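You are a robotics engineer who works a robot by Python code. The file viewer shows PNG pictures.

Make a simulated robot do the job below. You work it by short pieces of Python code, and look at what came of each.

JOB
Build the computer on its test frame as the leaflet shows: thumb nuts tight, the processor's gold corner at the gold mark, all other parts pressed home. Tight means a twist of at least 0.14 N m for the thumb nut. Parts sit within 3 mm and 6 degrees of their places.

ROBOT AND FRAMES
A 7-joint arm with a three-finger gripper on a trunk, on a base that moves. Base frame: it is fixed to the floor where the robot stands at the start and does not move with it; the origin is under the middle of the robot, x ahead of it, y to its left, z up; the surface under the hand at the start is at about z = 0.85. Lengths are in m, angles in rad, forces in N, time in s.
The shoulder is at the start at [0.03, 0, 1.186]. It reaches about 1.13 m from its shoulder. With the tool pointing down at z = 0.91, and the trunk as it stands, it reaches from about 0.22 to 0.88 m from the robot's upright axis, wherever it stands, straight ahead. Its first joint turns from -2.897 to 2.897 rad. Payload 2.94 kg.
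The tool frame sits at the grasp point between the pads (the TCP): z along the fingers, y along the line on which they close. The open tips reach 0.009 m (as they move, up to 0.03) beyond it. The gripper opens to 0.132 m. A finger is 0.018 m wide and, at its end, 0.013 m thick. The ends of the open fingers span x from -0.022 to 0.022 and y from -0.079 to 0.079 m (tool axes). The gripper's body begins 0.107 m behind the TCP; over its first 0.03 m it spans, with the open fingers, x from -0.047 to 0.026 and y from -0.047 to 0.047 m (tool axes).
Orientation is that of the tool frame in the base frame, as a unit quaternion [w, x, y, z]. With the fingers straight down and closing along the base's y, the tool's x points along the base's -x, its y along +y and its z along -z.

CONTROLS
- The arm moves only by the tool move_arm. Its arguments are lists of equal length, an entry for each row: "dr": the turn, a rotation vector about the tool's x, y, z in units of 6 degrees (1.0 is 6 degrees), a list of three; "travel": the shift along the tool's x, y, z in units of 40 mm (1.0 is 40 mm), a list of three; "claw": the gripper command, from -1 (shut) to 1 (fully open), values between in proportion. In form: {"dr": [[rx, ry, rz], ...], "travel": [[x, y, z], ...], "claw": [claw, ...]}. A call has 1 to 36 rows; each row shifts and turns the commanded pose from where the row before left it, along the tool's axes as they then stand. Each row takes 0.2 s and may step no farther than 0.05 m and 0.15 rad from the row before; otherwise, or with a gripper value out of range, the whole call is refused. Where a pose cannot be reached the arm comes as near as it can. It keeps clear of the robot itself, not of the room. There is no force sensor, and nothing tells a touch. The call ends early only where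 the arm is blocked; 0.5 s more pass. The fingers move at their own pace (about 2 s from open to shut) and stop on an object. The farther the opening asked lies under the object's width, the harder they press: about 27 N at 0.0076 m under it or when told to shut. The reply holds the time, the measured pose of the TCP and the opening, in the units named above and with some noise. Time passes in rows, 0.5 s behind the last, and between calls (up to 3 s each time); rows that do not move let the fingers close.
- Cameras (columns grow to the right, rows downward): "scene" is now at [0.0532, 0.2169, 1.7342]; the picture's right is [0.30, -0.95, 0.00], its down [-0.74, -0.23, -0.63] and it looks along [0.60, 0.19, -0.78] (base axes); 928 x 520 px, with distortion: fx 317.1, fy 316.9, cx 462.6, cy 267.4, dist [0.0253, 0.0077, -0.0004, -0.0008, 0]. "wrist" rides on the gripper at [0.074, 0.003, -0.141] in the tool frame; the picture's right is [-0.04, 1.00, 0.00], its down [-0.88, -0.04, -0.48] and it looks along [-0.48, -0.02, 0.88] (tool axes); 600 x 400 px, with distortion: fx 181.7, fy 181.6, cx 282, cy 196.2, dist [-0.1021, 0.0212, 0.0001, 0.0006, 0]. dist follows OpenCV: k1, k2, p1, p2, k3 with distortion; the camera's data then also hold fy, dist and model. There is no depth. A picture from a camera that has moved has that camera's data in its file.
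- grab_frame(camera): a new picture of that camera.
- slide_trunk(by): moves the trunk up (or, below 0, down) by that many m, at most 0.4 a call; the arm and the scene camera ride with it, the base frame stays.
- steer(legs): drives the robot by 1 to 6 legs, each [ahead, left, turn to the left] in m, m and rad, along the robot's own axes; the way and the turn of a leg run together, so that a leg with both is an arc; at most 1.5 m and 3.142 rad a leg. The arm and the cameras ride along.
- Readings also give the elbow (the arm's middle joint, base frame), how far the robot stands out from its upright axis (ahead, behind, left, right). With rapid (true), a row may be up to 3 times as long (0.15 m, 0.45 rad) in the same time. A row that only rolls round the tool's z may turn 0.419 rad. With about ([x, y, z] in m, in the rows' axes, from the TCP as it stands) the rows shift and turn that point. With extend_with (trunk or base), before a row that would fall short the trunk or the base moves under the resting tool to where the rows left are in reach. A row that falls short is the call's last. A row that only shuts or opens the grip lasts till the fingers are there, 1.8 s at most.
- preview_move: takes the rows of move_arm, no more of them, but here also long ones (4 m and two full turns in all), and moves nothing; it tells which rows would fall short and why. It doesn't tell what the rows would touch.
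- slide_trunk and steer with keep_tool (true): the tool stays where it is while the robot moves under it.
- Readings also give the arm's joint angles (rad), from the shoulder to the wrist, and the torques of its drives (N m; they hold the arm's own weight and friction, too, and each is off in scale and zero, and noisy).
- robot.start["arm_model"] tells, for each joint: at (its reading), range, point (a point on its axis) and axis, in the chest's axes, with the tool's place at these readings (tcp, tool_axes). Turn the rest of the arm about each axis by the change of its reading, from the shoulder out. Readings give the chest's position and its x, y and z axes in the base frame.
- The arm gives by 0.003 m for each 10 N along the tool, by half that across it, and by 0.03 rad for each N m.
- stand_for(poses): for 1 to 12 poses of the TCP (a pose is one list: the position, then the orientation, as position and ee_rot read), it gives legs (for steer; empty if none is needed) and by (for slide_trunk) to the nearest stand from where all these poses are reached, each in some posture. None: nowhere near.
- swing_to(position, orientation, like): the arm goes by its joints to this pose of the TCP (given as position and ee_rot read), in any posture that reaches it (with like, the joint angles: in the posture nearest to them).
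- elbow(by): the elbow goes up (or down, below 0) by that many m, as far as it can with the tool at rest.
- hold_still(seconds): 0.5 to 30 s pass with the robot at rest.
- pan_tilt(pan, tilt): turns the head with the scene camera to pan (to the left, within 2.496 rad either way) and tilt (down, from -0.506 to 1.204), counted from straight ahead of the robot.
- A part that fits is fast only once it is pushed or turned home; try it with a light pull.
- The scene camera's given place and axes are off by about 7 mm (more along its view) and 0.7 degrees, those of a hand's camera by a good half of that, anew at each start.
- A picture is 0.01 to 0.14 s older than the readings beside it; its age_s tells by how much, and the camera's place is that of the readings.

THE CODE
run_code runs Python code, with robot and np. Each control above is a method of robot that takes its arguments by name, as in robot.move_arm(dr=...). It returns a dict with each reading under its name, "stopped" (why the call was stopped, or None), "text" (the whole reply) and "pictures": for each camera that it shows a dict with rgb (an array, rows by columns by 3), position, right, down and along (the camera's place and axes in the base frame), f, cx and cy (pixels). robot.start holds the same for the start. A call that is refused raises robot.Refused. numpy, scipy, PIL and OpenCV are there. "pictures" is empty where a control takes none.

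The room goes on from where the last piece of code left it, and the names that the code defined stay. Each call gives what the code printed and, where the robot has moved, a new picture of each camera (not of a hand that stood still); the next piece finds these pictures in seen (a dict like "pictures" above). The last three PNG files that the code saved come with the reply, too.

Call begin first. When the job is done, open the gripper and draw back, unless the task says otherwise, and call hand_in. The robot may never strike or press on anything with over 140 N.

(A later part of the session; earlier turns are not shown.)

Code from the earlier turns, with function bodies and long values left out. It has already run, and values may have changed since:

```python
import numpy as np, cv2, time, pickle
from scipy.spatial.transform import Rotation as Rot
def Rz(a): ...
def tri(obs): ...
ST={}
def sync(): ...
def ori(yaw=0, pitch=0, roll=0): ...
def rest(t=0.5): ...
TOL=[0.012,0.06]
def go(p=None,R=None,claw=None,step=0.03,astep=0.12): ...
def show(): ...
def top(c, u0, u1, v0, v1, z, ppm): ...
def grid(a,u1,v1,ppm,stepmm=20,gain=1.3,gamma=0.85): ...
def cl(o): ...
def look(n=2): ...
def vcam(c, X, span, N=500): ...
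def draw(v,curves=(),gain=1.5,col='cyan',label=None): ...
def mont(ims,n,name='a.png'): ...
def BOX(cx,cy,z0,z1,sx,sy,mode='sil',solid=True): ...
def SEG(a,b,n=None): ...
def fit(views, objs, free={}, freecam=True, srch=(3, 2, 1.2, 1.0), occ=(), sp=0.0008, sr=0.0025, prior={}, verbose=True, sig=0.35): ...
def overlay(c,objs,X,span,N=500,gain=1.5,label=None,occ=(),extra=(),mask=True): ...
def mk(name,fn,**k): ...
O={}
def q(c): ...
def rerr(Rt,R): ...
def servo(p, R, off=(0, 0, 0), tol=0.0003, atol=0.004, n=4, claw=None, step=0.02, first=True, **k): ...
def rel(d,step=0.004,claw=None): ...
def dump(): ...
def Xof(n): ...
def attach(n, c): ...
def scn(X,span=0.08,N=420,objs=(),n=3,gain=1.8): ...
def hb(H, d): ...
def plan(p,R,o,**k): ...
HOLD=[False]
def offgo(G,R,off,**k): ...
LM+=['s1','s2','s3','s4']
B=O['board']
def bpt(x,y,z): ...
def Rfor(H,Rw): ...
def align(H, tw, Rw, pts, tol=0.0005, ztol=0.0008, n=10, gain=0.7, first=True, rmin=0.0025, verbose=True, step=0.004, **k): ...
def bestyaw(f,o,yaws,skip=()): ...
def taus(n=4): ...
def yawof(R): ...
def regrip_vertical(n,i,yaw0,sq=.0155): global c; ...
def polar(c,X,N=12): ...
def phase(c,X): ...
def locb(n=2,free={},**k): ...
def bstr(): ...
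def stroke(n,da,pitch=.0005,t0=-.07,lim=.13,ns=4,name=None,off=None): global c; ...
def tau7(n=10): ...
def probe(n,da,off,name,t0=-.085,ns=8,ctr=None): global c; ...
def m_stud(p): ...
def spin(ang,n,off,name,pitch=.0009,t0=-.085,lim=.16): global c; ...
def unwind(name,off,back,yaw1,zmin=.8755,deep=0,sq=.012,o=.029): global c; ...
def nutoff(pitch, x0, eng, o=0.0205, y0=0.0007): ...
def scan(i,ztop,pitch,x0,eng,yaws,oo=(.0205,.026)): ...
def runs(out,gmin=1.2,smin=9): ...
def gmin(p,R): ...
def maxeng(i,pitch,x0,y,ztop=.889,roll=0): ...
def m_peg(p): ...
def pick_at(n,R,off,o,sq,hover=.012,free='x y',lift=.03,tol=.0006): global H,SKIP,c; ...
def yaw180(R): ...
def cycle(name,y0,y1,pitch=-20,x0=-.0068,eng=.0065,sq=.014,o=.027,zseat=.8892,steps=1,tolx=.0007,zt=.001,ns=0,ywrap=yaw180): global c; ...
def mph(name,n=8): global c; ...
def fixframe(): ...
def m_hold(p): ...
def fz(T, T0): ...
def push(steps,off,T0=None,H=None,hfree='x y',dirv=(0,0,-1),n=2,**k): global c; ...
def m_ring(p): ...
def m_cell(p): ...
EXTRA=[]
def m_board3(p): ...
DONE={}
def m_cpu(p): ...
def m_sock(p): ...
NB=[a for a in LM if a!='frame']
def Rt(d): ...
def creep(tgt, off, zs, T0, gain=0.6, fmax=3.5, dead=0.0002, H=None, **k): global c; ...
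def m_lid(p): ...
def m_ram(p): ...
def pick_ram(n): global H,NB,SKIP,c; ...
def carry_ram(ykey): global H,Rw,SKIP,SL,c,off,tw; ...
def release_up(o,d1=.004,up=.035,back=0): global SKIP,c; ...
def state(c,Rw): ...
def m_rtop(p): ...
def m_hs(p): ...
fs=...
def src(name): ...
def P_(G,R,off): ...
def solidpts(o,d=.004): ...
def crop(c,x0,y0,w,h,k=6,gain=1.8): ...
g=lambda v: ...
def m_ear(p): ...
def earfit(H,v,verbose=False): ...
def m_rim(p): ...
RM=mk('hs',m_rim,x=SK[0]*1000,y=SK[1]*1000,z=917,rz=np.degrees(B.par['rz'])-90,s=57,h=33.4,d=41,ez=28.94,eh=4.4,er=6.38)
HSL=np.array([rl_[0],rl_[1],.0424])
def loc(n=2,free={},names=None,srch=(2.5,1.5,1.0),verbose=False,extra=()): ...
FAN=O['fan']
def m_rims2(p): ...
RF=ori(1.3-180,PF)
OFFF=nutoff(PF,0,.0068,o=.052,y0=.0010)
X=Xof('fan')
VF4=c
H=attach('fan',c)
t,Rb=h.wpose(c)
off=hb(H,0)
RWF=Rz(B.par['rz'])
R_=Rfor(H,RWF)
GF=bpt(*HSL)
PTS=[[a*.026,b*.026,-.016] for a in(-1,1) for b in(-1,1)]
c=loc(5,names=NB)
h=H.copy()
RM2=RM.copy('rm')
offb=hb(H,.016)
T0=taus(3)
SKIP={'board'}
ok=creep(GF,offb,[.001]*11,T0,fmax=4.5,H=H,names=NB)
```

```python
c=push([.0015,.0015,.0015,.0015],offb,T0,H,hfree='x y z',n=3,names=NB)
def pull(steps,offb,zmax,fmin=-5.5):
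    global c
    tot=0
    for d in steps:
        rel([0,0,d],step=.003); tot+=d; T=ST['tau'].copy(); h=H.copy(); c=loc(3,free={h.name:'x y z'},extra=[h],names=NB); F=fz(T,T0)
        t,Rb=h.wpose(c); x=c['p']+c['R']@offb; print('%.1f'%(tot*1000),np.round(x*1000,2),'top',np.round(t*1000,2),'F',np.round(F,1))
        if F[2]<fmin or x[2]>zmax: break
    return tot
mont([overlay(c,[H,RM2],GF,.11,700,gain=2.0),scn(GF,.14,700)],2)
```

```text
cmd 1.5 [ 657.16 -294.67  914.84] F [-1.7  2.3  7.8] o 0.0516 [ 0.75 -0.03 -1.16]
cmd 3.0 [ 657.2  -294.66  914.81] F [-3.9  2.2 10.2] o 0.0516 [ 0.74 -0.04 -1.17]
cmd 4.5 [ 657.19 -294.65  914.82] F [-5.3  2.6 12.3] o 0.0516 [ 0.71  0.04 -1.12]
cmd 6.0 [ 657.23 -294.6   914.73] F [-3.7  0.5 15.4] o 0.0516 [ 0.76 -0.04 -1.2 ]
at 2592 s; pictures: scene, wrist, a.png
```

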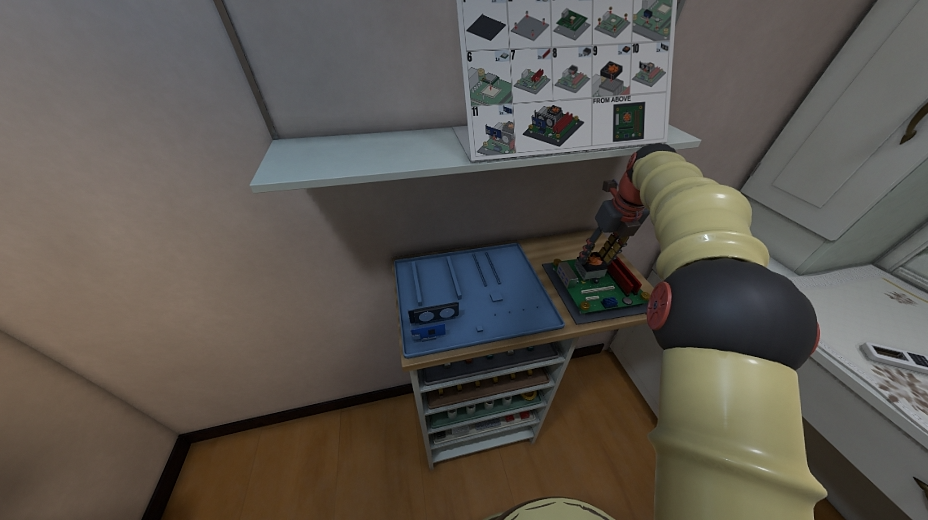

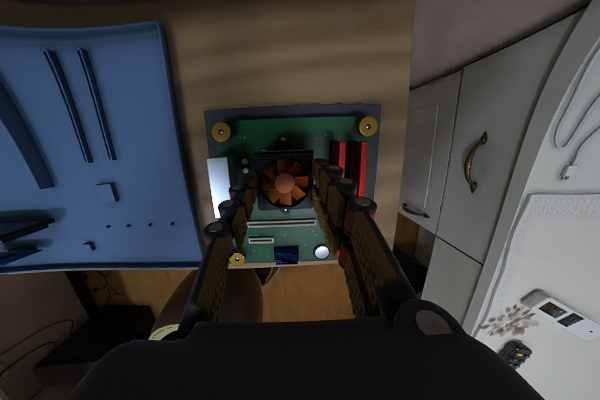

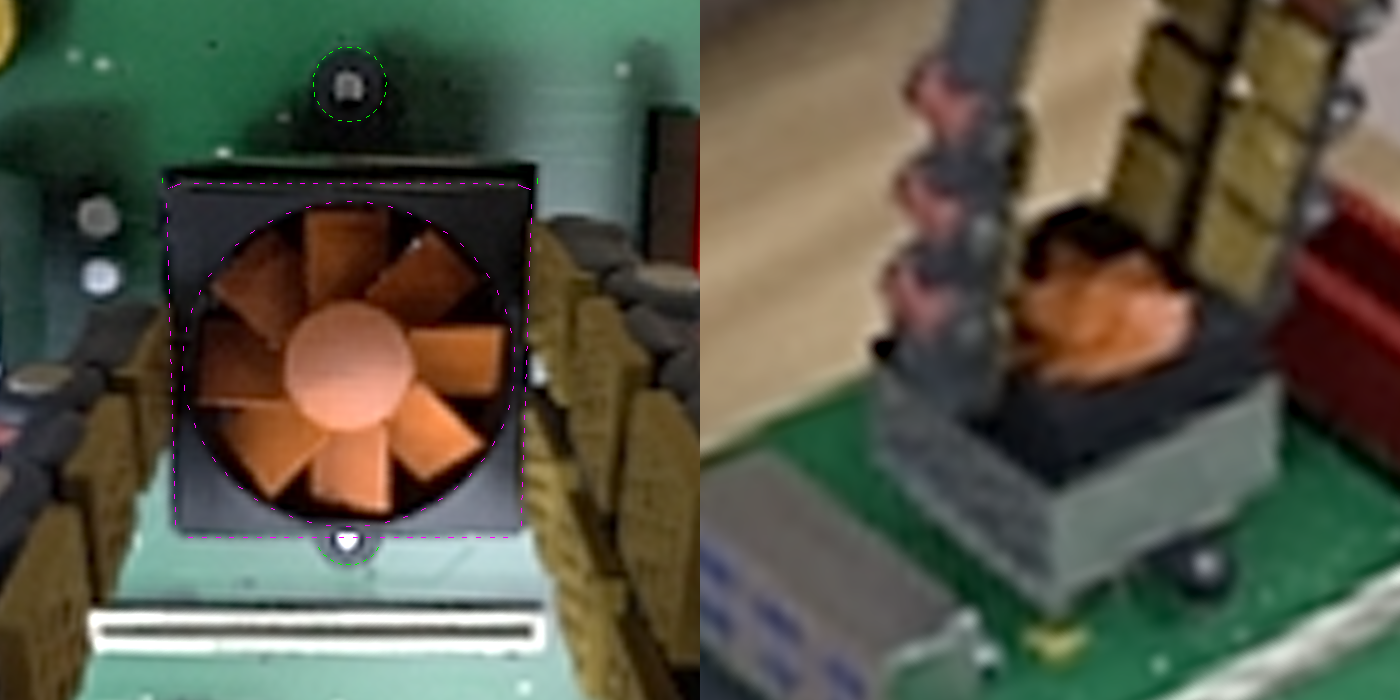

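```python
c=push([.0015],offb,T0,H,hfree='x y z',n=3,names=NB)
tot=pull([.004,.004,.002,.002,.001,.001,.001,.001,.001,.001],offb,.9165,fmin=-5)
```

```text
cmd 1.5 [ 657.26 -294.59  914.72] F [-6.1  0.5 16.7] o 0.0516 [ 0.71 -0.04 -1.13]
4.0 [ 657.25 -294.6   914.71] top [ 657.73 -294.51  932.07] F [-4.   1.6 12.5]
8.0 [ 657.27 -294.6   914.76] top [ 657.73 -294.57  932.06] F [-1.7  0.2  5.3]
10.0 [ 657.17 -294.6   914.88] top [ 657.63 -294.62  932.17] F [-1.3  1.8  2. ]
12.0 [ 657.16 -294.6   914.87] top [ 657.62 -294.59  932.16] F [-0.3  1.5  0.1]
13.0 [ 657.2  -294.62  914.87] top [ 657.67 -294.69  932.11] F [-0.3  2.6 -4.8]
14.0 [ 657.18 -294.61  914.89] top [ 657.65 -294.62  932.18] F [-0.9  0.4 -5.7]
at 2595 s; pictures: scene, wrist
```

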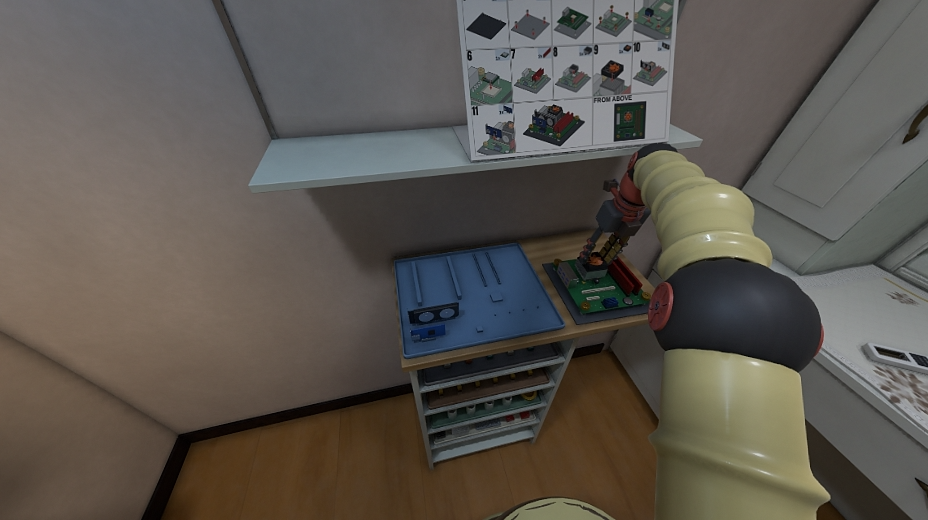

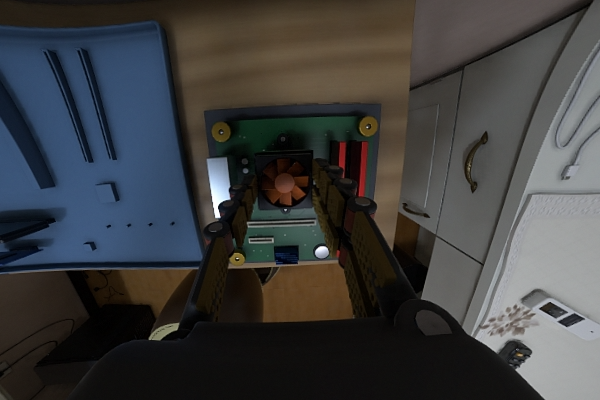

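```python
c=push([.004,.004,.004,.002],offb,T0,H,hfree='x y z',n=2,names=NB)
c=push([-.005,-.005],offb,T0,H,hfree='x y z',n=2,names=NB)
def release_up(o,d1=.004,up=.035,back=0):
    global SKIP,c
    go(claw=cl(o)); HOLD[0]=False; rest(.5)
    rel([0,0,d1],step=.002); rel([-back,0,up],step=.004); TOL[0]=.012; SKIP=set(); sync(); c=loc(3,names=NB); ST['bp']=ST['cp']-c['p']; ST['ba']=rerr(ST['cR'],c['R'])
release_up(.066,d1=.014,up=.012,back=.004); show()
FAN.par.update(x=GF[0],y=GF[1],z=.931,rz=B.par['rz'])
c=loc(4,free={'fan':'x y z rz'},names=NB,verbose=True); VF7=c
mont([overlay(c,[FAN,RM2],GF,.11,700,gain=2.0),scn(GF,.14,700)],2)
```

```text
cmd 4.0 [ 657.17 -294.61  914.9 ] F [-1.8  2.5 -2.7] o 0.0516 [ 0.67  0.06 -1.06]
cmd 8.0 [ 657.16 -294.62  914.84] F [-1.8  2.8  4.2] o 0.0516 [ 0.73  0.01 -1.14]
cmd 12.0 [ 657.2  -294.6   914.83] F [-6.2  3.5 10.8] o 0.0516 [ 0.73 -0.01 -1.16]
cmd 14.0 [ 657.13 -294.6   914.88] F [-5.   2.6 13.7] o 0.0516 [ 0.75 -0.01 -1.16]
cmd -5.0 [ 657.23 -294.6   914.92] F [-6.5  2.9  8. ] o 0.0516 [ 0.76 -0.05 -1.26]
cmd -10.0 [ 657.29 -294.68  914.92] F [-5.5  2.7  0.1] o 0.0516 [ 0.75 -0.01 -1.22]
p [ 0.6493 -0.2957  0.9787] err mm [0. 0. 0.] rot [0. 0. 0.] open 0.0661 q [ 0.51 -0.09  0.98  0.83  0.11  1.24  2.6 ] clr 0.024
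fan x=657.91(0.16) y=-294.74(0.19) z=932.47(0.57) rz=-0.03(0.37)d n 162 med 0.29
at 2603 s; pictures: scene, wrist, a.png
```

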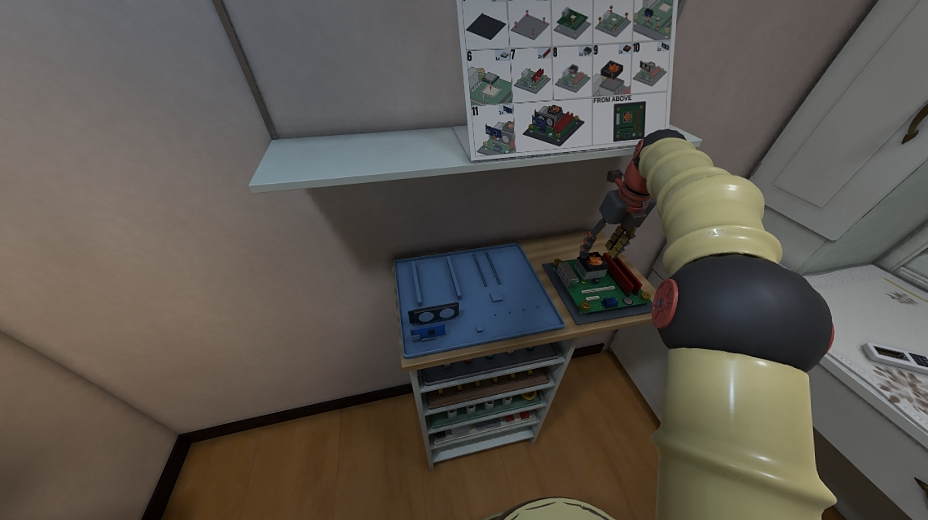

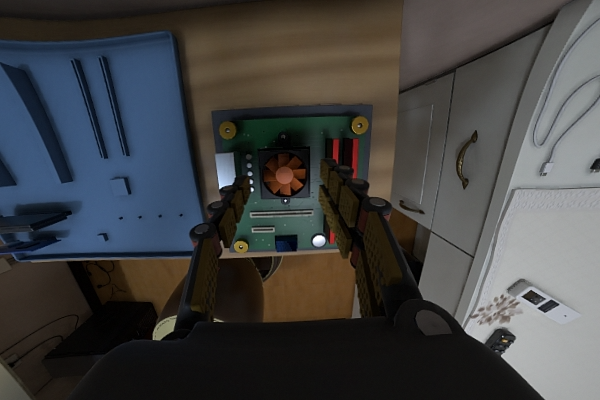

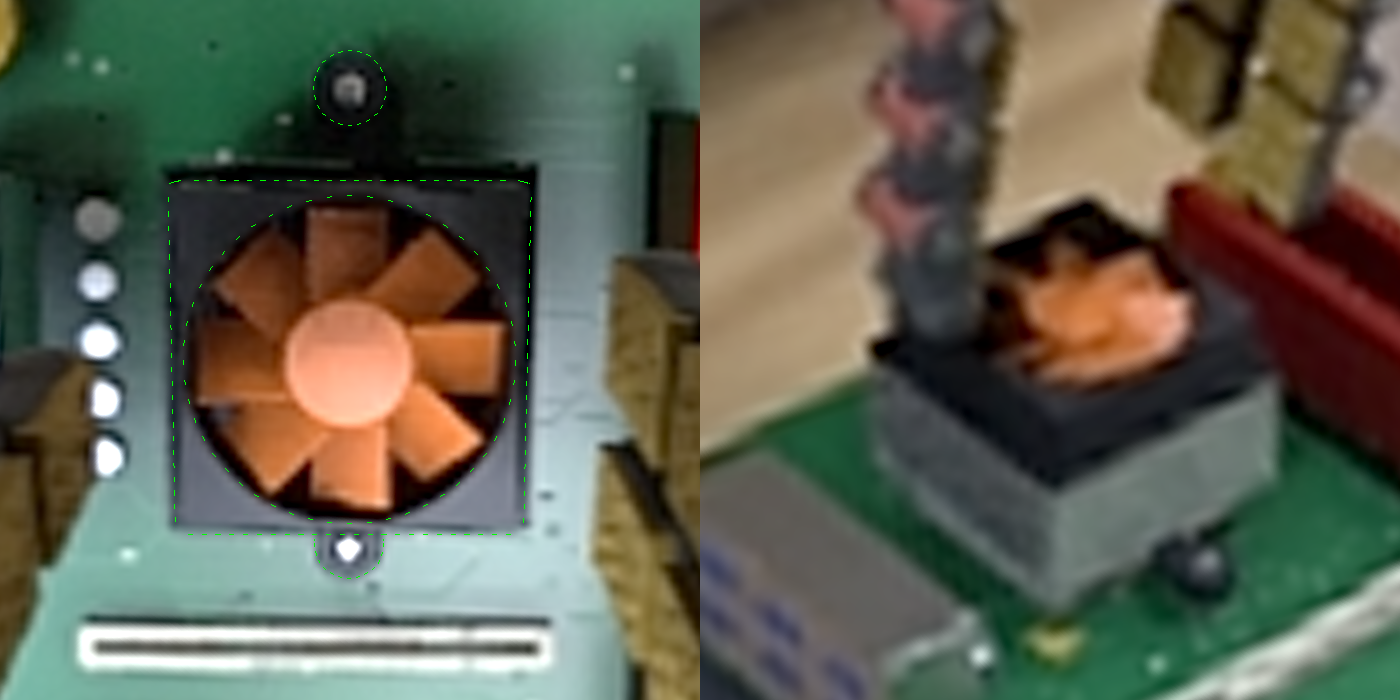

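```python
dump()
DONE['fan']=O.pop('fan')
EXTRA.append(BOX(HSL[0],HSL[1],HSL[2],HSL[2]+.0135,.052,.052,'none'))
go(np.array([.60,-.25,1.0]),ori(-150,-8),cl(.11),step=.02)
go(np.array([.56,-.05,1.0]),ori(-90,0),step=.03); show()
VG=[]
go(np.array([.57,.10,.975]),ori(-90,-5),step=.03); show(); VG.append(look(5))
go(np.array([.57,.16,.965]),ori(-90,0),step=.03); show(); VG.append(look(5))
go(np.array([.555,.15,.965]),ori(-45,10),step=.03); show(); VG.append(look(5))
go(np.array([.555,.15,.96]),ori(0,25),step=.03); show(); VG.append(look(5))
XG=np.array([.575,.15,.88])
mont([draw(vcam(v,XG,.17,700),gain=2.2) for v in VG],2)
```

```text
p [ 0.5582 -0.0498  0.9993] err mm [-1.8  0.2 -0.7] rot [0.003 0.002 0.002] open 0.1106 q [ 0.1  -0.43  1.07  1.09  0.    1.42  1.46] clr 0.063
p [0.5686 0.1001 0.9759] err mm [-1.4  0.1  0.9] rot [-0.005 -0.003  0.001] open 0.1106 q [-0.16 -0.41  1.09  1.08  0.08  1.35  1.7 ] clr 0.051
p [0.5676 0.1599 0.9666] err mm [-2.4 -0.1  1.6] rot [-0.004 -0.    -0.002] open 0.1106 q [-0.32 -0.34  1.07  1.06 -0.    1.36  1.88] clr 0.050
p [0.5513 0.1498 0.9662] err mm [-3.7 -0.2  1.2] rot [ 0.    -0.     0.005] open 0.1106 q [-0.39 -0.47  1.12  1.15 -0.17  1.27  1.21] clr 0.085
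p [0.5523 0.1495 0.9616] err mm [-2.7 -0.5  1.6] rot [-0.002  0.002  0.002] open 0.1106 q [-0.39 -0.76  1.23  1.37 -0.21  0.9   0.48] clr 0.152
at 2613 s; pictures: scene, wrist, a.png
```

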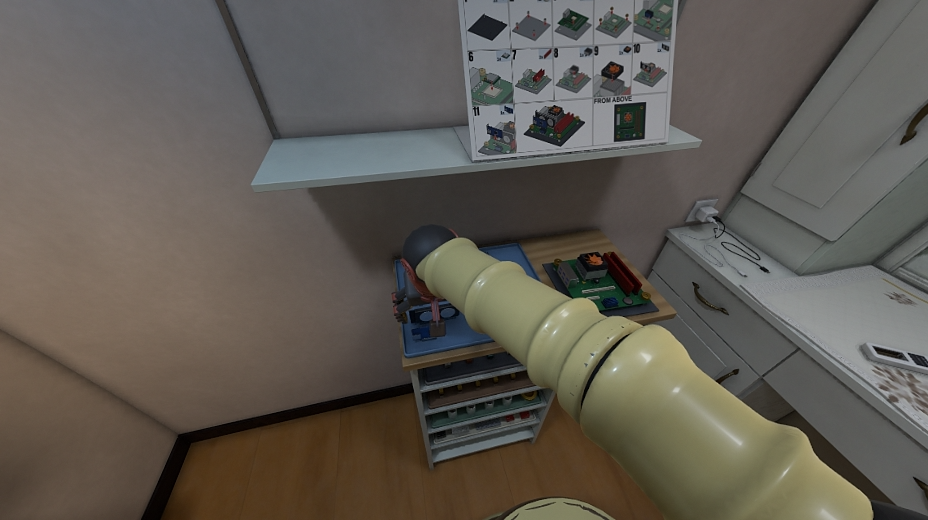

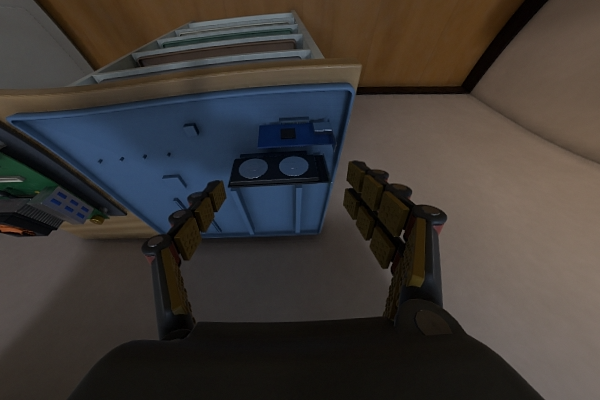

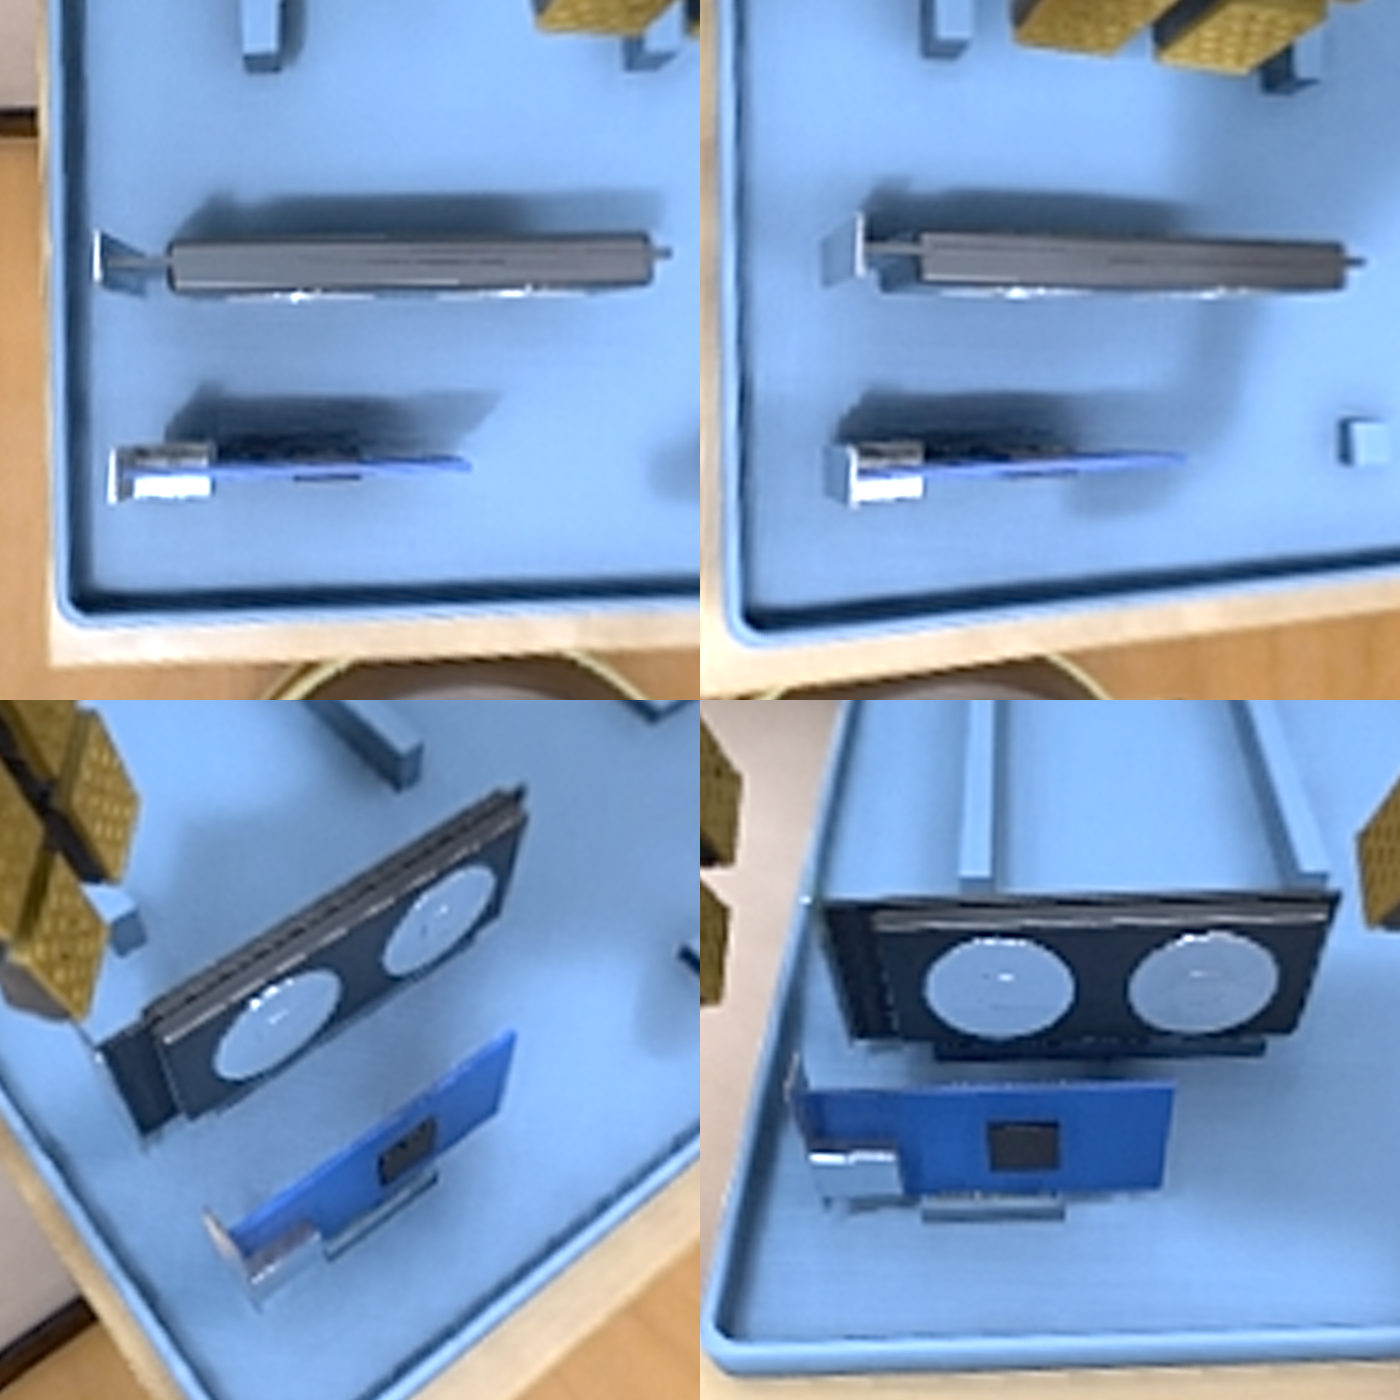

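```python
for G,y,pt in (([.585,.15,.945],0,45),([.62,.145,.945],0,30),([.57,.12,.95],-30,35),([.58,.14,.96],-140,0)):
    R_=ori(y,pt); plan(np.array(G),R_,.11,lim=.03)
go(np.array([.585,.15,.945]),ori(0,45),step=.02); show(); VG.append(look(6))
go(np.array([.62,.145,.945]),ori(0,30),step=.02); show(); VG.append(look(6))
go(np.array([.58,.14,.975]),ori(-60,10),step=.02)
go(np.array([.585,.14,.962]),ori(-135,0),step=.02); show(); VG.append(look(6))
mont([draw(vcam(v,XG,.16,800),gain=2.4) for v in VG[4:]],2)
```

```text
gaps {'gpu': 7.6, 'nic': 29.9} shelf 0.189 q [-0.44 -0.95  1.43  1.45 -0.6   0.55  0.84]
gaps {'gpu': 9.2} shelf 0.121 q [-0.34 -0.62  1.27  1.25 -0.24  0.76  0.47]
gaps {'gpu': 11.2} shelf 0.143 q [-0.5  -0.7   1.29  1.32 -0.63  0.98  1.31]
gaps {} shelf 0.038 q [-0.27 -0.32  1.11  0.99  0.    1.36  2.71]
p [0.5825 0.1481 0.9462] err mm [-2.5 -1.9  1.2] rot [-0.002 -0.001  0.006] open 0.1106 q [-0.44 -0.97  1.42  1.48 -0.59  0.55  0.83] clr 0.190
p [0.6177 0.1453 0.9448] err mm [-2.3  0.3 -0.2] rot [0.    0.002 0.005] open 0.1106 q [-0.34 -0.64  1.25  1.28 -0.23  0.76  0.46] clr 0.122
p [0.582  0.1401 0.9614] err mm [-3.   0.1 -0.6] rot [ 0.002 -0.002 -0.002] open 0.1106 q [-0.27 -0.34  1.11  1.01  0.    1.36  2.62] clr 0.036
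at 2621 s; pictures: scene, wrist, a.png
```

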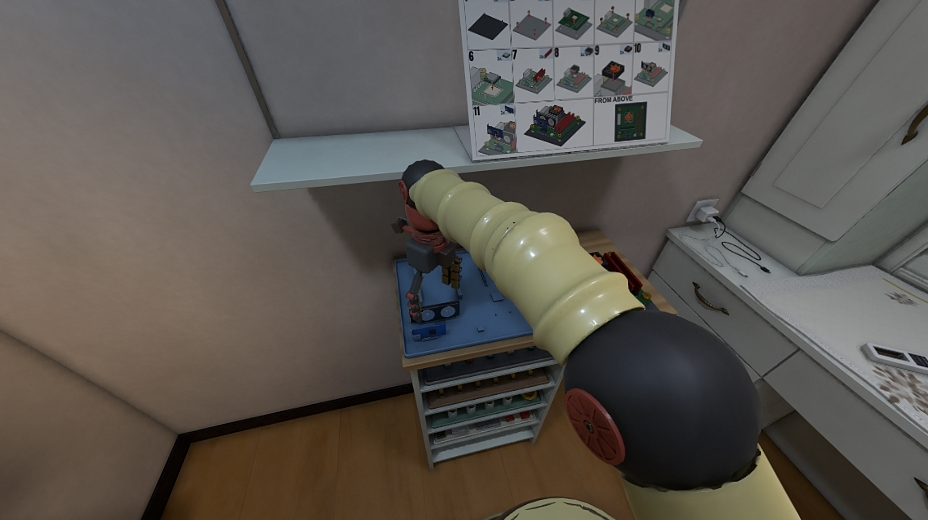

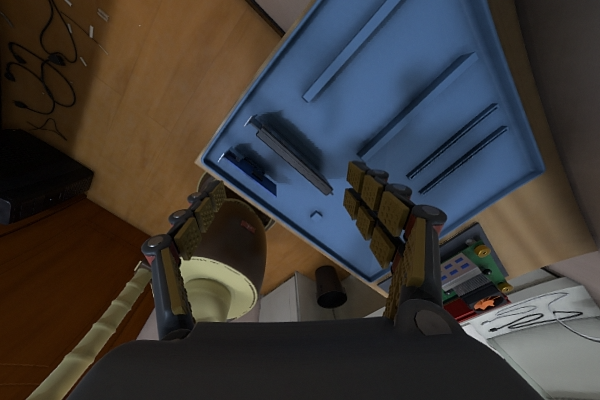

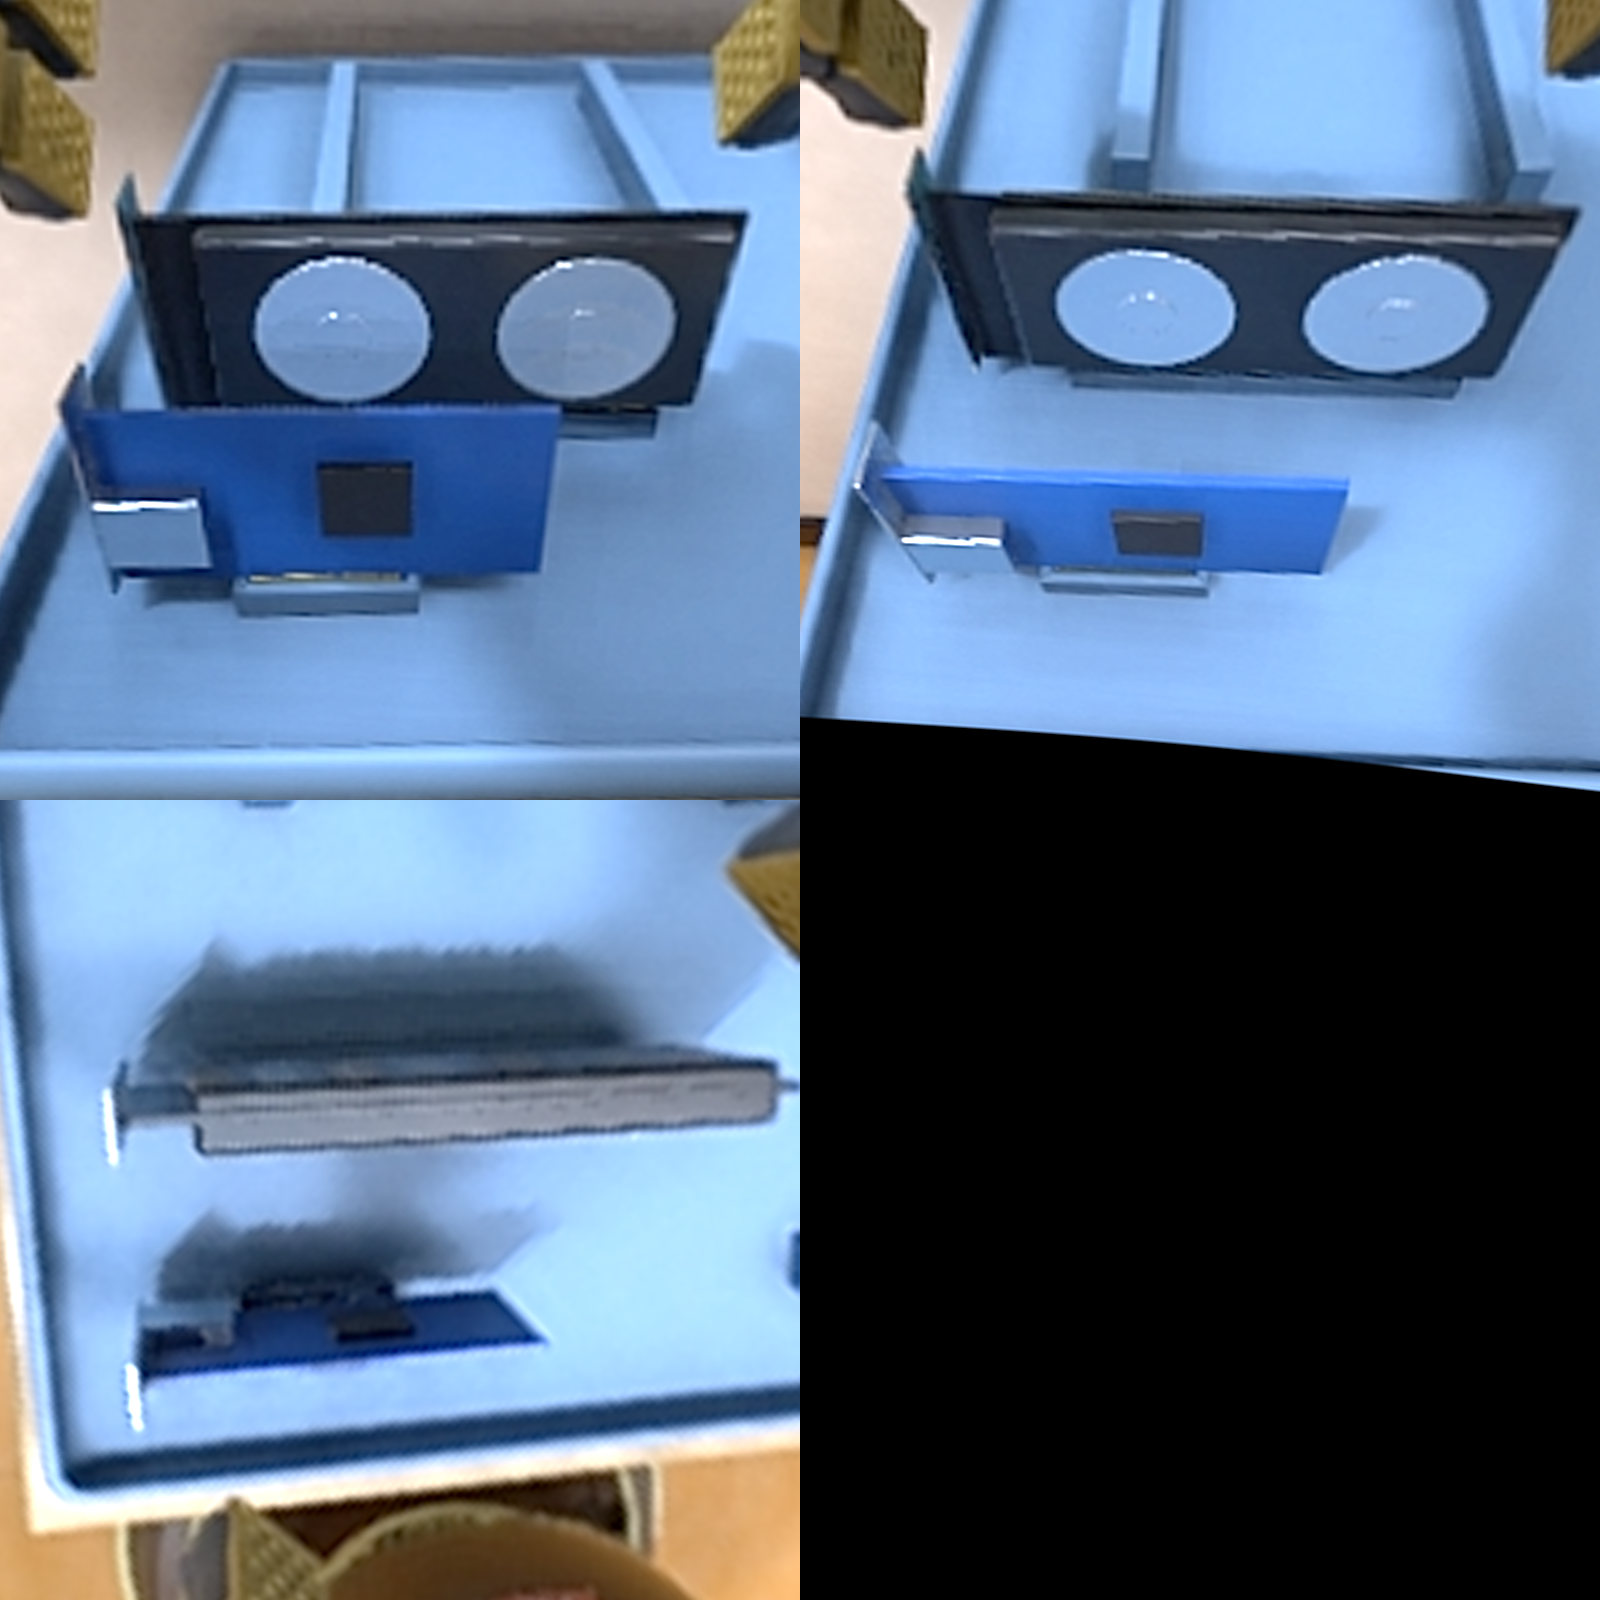

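```python
VV=[vcam(v,XG,.17,700) for v in VG[:4]]+[vcam(v,XG,.16,800) for v in VG[4:]]
P={'g_tr':{0:(670,253),1:(665,261),2:(523,87),3:(640,192),4:(748,213),5:(780,209)},
'gb_near':{0:(98,281),1:(160,277),4:(117,200),5:(108,182),6:(113,365)},
'gb_far':{0:(98,231),1:(160,212),4:(130,173),5:(122,148),6:(108,287)},
'sh_tl':{0:(168,291),4:(193,235),5:(190,222),6:(200,355)},
'sh_tr':{0:(652,286),4:(733,237),5:(760,238),6:(777,316)},
'sh_br':{4:(690,403),5:(692,377),3:(600,337),2:(495,215)},
'gh_r':{4:(654,437),5:(655,397),3:(565,357)},'gh_l':{5:(273,388),3:(235,360)},
'n_tr':{0:(471,462),1:(485,458),2:(515,329),3:(476,385),4:(560,407),5:(549,480),6:(548,541)},
'n_br':{2:(499,412),3:(467,489),4:(541,572),5:(524,573),6:(497,492)},
'nb_near':{0:(112,502),1:(152,506),4:(60,400),5:(55,487),6:(137,630)},'nb_far':{0:(113,448),1:(153,445),4:(80,363),5:(73,420),6:(131,563)},
'nh_l':{4:(240,615),5:(244,592),3:(224,520)},'nh_r':{4:(417,613),5:(408,595),3:(364,519)},
'ch_tl':{4:(318,470),5:(313,518),3:(287,425)},'ch_br':{4:(411,535),5:(402,556),3:(358,470)},
'po_tr':{4:(201,505),5:(202,540),0:(213,498)},'po_br':{4:(210,567),5:(209,571),3:(203,495)}}
for k,d in P.items():
    X_,r=tri([(VV[i],uv) for i,uv in d.items()]); print(k,np.round(X_*1000,1),np.round(np.abs(r).max(),1))
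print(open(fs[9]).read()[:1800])
```

```text
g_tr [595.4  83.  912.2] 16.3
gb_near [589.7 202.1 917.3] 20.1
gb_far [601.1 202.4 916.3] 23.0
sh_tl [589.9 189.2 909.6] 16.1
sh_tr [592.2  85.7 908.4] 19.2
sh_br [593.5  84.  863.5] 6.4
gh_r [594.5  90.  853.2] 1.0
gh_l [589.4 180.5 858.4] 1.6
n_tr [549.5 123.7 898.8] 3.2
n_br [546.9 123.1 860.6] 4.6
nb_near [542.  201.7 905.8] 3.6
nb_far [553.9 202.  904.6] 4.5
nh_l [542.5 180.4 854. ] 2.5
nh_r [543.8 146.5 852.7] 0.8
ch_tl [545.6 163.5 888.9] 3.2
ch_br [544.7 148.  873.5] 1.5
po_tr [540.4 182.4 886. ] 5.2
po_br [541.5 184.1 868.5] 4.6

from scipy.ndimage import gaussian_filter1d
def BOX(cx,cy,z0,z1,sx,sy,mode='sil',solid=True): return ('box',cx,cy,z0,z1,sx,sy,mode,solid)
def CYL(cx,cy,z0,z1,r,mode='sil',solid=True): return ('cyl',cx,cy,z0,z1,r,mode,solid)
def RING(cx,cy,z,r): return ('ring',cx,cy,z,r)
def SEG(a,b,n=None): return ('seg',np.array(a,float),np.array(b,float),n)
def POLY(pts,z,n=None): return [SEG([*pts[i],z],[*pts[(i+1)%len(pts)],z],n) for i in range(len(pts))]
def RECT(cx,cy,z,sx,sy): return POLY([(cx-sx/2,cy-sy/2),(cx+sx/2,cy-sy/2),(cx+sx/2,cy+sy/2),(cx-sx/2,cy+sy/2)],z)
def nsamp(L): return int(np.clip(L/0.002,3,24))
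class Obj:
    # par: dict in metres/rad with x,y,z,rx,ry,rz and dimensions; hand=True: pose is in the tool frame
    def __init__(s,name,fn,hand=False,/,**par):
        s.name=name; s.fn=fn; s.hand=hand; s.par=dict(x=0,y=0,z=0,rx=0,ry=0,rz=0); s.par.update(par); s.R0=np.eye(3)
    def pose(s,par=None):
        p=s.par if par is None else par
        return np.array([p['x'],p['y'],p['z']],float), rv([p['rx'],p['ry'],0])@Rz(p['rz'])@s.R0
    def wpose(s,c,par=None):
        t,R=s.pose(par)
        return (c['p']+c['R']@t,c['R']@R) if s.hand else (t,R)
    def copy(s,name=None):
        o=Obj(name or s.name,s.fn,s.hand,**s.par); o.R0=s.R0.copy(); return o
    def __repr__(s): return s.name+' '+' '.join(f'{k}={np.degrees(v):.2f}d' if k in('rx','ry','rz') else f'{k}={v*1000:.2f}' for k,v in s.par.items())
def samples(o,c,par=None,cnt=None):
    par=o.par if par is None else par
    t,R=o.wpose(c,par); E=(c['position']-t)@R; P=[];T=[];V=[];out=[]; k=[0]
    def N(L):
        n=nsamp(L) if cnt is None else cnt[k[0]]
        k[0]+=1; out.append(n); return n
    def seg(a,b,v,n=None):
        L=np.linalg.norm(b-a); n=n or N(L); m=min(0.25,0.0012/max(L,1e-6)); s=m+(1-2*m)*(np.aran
at 2621 s; pictures: none, as the robot has not moved
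```

```python
for k in ('g_tr','gb_near','gb_far','sh_tl','sh_tr','sh_br'):
    d=P[k]; X_,r=tri([(VV[i],uv) for i,uv in d.items()]); print(k,np.round(X_*1000,1),dict(zip(d,[tuple(map(float,a)) for a in r])))
    d={i:uv for i,uv in d.items() if i!=6 and i!=5}
    X_,r=tri([(VV[i],uv) for i,uv in d.items()]); print('   ',np.round(X_*1000,1),dict(zip(d,[tuple(map(float,a)) for a in r])))
for v in VG: print(np.round(v['p'],3),np.round(v['position'],3))
ims=[np.asarray(grid(top(v,.575,.625,.07,.215,.912,6),.625,.215,6,10,gain=2.0)) for v in (VG[0],VG[1],VG[4],VG[5],VG[6],VG[3])]
mont(ims,2)
```

```text
g_tr [595.4  83.  912.2] {0: (-0.1, -3.3), 1: (-2.7, 1.5), 2: (-0.5, -5.6), 3: (-0.6, -1.3), 4: (-3.5, -6.1), 5: (3.6, 16.3)}
    [595.2  82.5 911.2] {0: (0.9, -2.0), 1: (-3.4, 2.6), 2: (1.0, -3.5), 3: (0.9, 2.2), 4: (-1.6, -1.4)}
gb_near [589.7 202.1 917.3] {0: (1.3, -9.9), 1: (-0.9, -14.7), 4: (3.9, -7.2), 5: (-7.0, 20.1), 6: (3.6, 17.9)}
    [587.3 202.2 917.2] {0: (1.1, 2.1), 1: (-1.4, -1.9), 4: (0.3, -0.6)}
gb_far [601.1 202.4 916.3] {0: (1.6, -15.2), 1: (-2.7, -9.3), 4: (5.5, -1.0), 5: (-5.8, 11.0), 6: (2.6, 23.0)}
    [598.5 202.4 917.5] {0: (0.4, -3.0), 1: (-1.7, 3.8), 4: (1.1, -0.7)}
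sh_tl [589.9 189.2 909.6] {0: (1.3, -16.1), 4: (3.2, -4.7), 5: (-4.2, 13.2), 6: (-0.5, 12.8)}
    [586.4 189.2 910.4] {0: (0.7, -0.1), 4: (-0.8, -0.0)}
sh_tr [592.2  85.7 908.4] {0: (-0.3, -19.2), 4: (-1.8, -5.0), 5: (3.7, 14.6), 6: (-1.9, 14.5)}
    [587.9  86.4 909.7] {0: (-1.7, -0.3), 4: (2.0, -0.3)}
sh_br [593.5  84.  863.5] {4: (-0.2, 3.8), 5: (3.0, 2.4), 3: (-6.4, -1.9), 2: (2.2, -4.2)}
    [593.2  83.8 863.5] {4: (0.9, 4.3), 3: (-5.6, -1.3), 2: (3.3, -4.0)}
[0.568 0.1   0.976] [0.568 0.159 1.113]
[0.567 0.16  0.967] [0.568 0.232 1.098]
[0.551 0.15  0.966] [0.486 0.216 1.083]
[0.552 0.15  0.961] [0.432 0.151 1.051]
[0.582 0.148 0.946] [0.439 0.149 0.989]
[0.618 0.145 0.945] [0.491 0.146 1.023]
[0.581 0.141 0.962] [0.631 0.19  1.094]
at 2621 s; pictures: a.png
```

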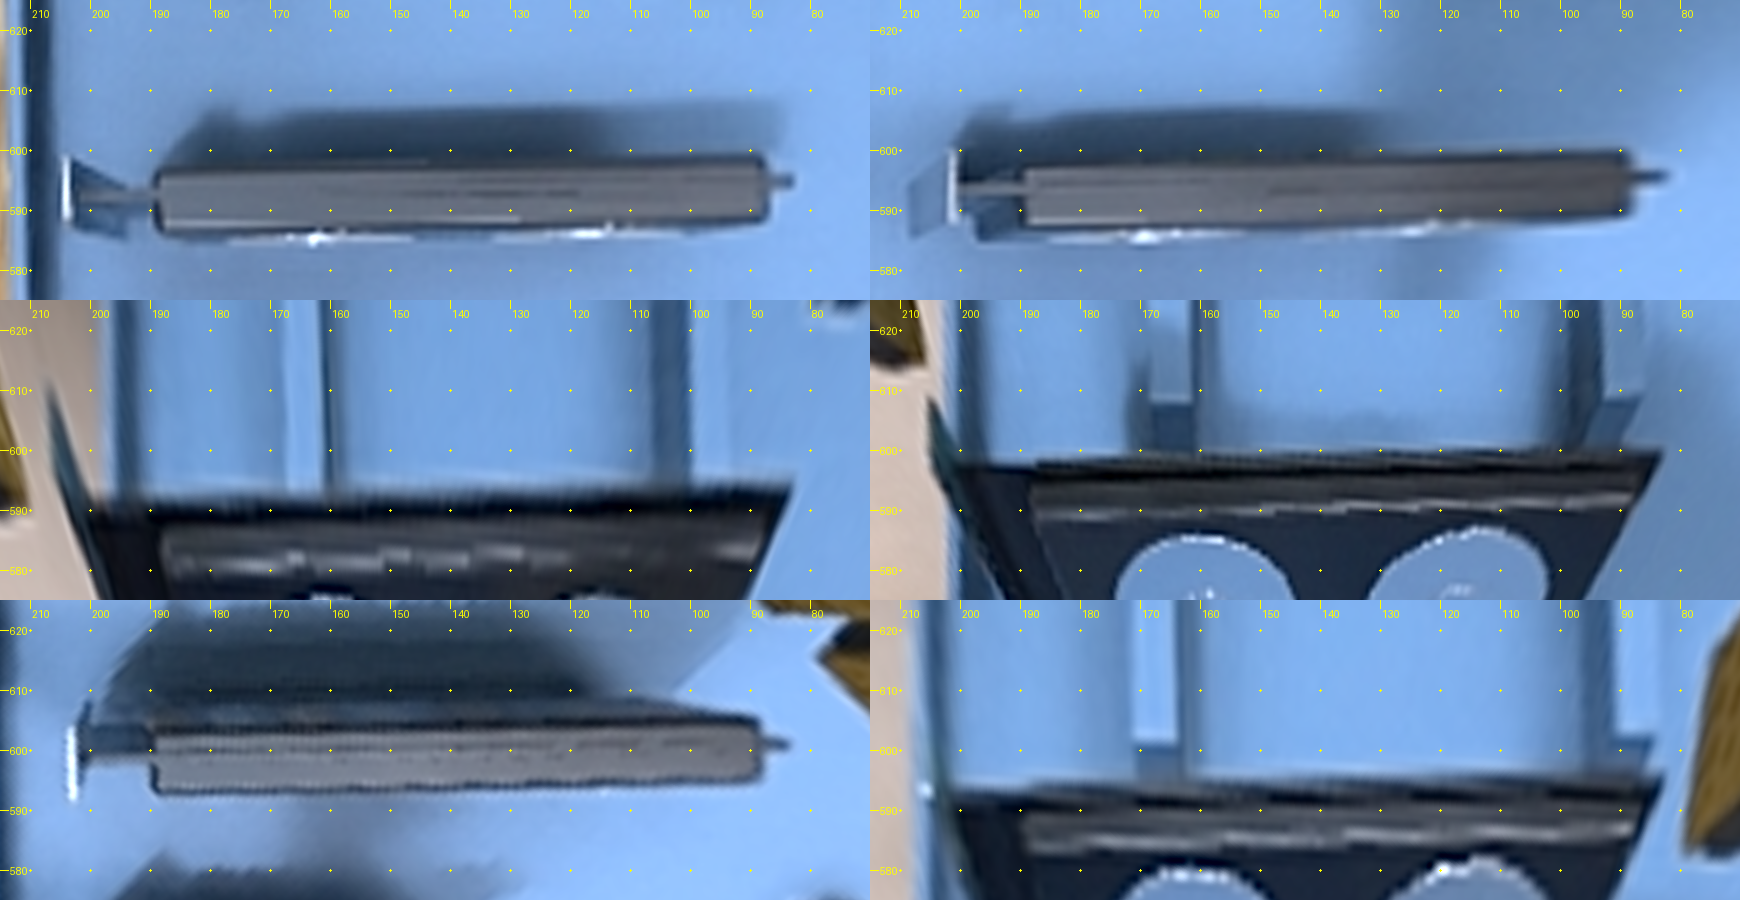

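```python
def VRING(x,cy,cz,r,n=16):
    a=np.linspace(0,2*np.pi,n+1); rr=r/np.cos(np.pi/n)**.7
    return [SEG([x,cy+rr*np.cos(a[i]),cz+rr*np.sin(a[i])],[x,cy+rr*np.cos(a[i+1]),cz+rr*np.sin(a[i+1])],1) for i in range(n)]
def VRECT(x,y0,y1,z0,z1):
    c_=[(y0,z0),(y1,z0),(y1,z1),(y0,z1)]; return [SEG([x,*c_[i]],[x,*c_[(i+1)%4]]) for i in range(4)]
def BX(x0,x1,y0,y1,z0,z1,mode='sil',solid=True): return BOX((x0+x1)/2,(y0+y1)/2,z0,z1,x1-x0,y1-y0,mode,solid)
def m_gpu(p):
    t=p['t']/2
    g=[BX(-t,t,p['y0'],p['s0'],p['zb'],p['zt']),BX(-t,t,p['s1'],p['y1'],p['zb'],p['zt']),BX(-t,t,p['s0'],p['s1'],p['zb'],p['zt'],'none'),
       BX(p['xf'],p['xb'],p['s0'],p['s1'],p['sb'],p['st']),BX(-p['bw']/2,p['bw']/2,p['y1'],p['y1']+.0012,p['bb'],p['bt']),BX(-t,t,-p['tl']/2,p['tl']/2,0,p['zb'],'none')]
    g+=[SEG([0,p['s0'],p['zt']],[0,p['s1'],p['zt']])] if p.get('ridge',0) else []
    for k in('f1','f2'): g+=VRING(p['xf']-.0005,p[k],p['fz'],p['fr'])
    return g
def m_nic(p):
    t=p['t']/2
    return [BX(-t,t,p['y0'],p['y1'],p['zb'],p['zt']),BX(-p['bw']/2,p['bw']/2,p['y1'],p['y1']+.0012,p['bb'],p['bt']),BX(-p['cw']/2,p['cw']/2,p['c0'],p['c1'],p['cb'],p['ct']),
            BX(-p['pw']/2,p['pw']/2,p['p0'],p['y1'],p['pb'],p['pt']),BX(-t,t,-p['tl']/2,p['tl']/2,0,p['zb'],'none')]
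def m_hold(p): return [BOX(0,0,0,p['h'],p['w'],p['l'],'sil')]
GA=mk('gpu',m_gpu,x=595.8,y=135.3,z=852.8,rz=1.26,ry=-2.3,t=1.6,y0=-52.8,y1=66.2,s0=-48.8,s1=54,zb=7.8,zt=58.7,xf=-6.3,xb=4.3,sb=10.7,st=57.2,bw=11.4,bb=8,bt=64.6,tl=86,f1=-21,f2=26,fz=34,fr=17)
NI=mk('nic',m_nic,x=547,y=163.5,z=852.8,rz=1.26,ry=2.0,t=1.6,y0=-40,y1=37.8,zb=7.8,zt=46,bw=11.6,bb=8,bt=52.4,cw=4.5,c0=-15.5,c1=0,cb=20.7,ct=36,pw=13,p0=20,pb=15.7,pt=33,tl=29)
GH=mk('gh',m_hold,x=595.8,y=135.3,z=852.8,rz=1.26,h=6,w=7.2,l=91); NHo=mk('nh',m_hold,x=547,y=163.5,z=852.8,rz=1.26,h=6,w=7.2,l=34)
mont([overlay(v,[GA,NI,GH,NHo],XG,.16,800,gain=2.2) for v in (VG[0],VG[2],VG[3],VG[4])],2)
```

```text
at 2621 s; pictures: a.png
```

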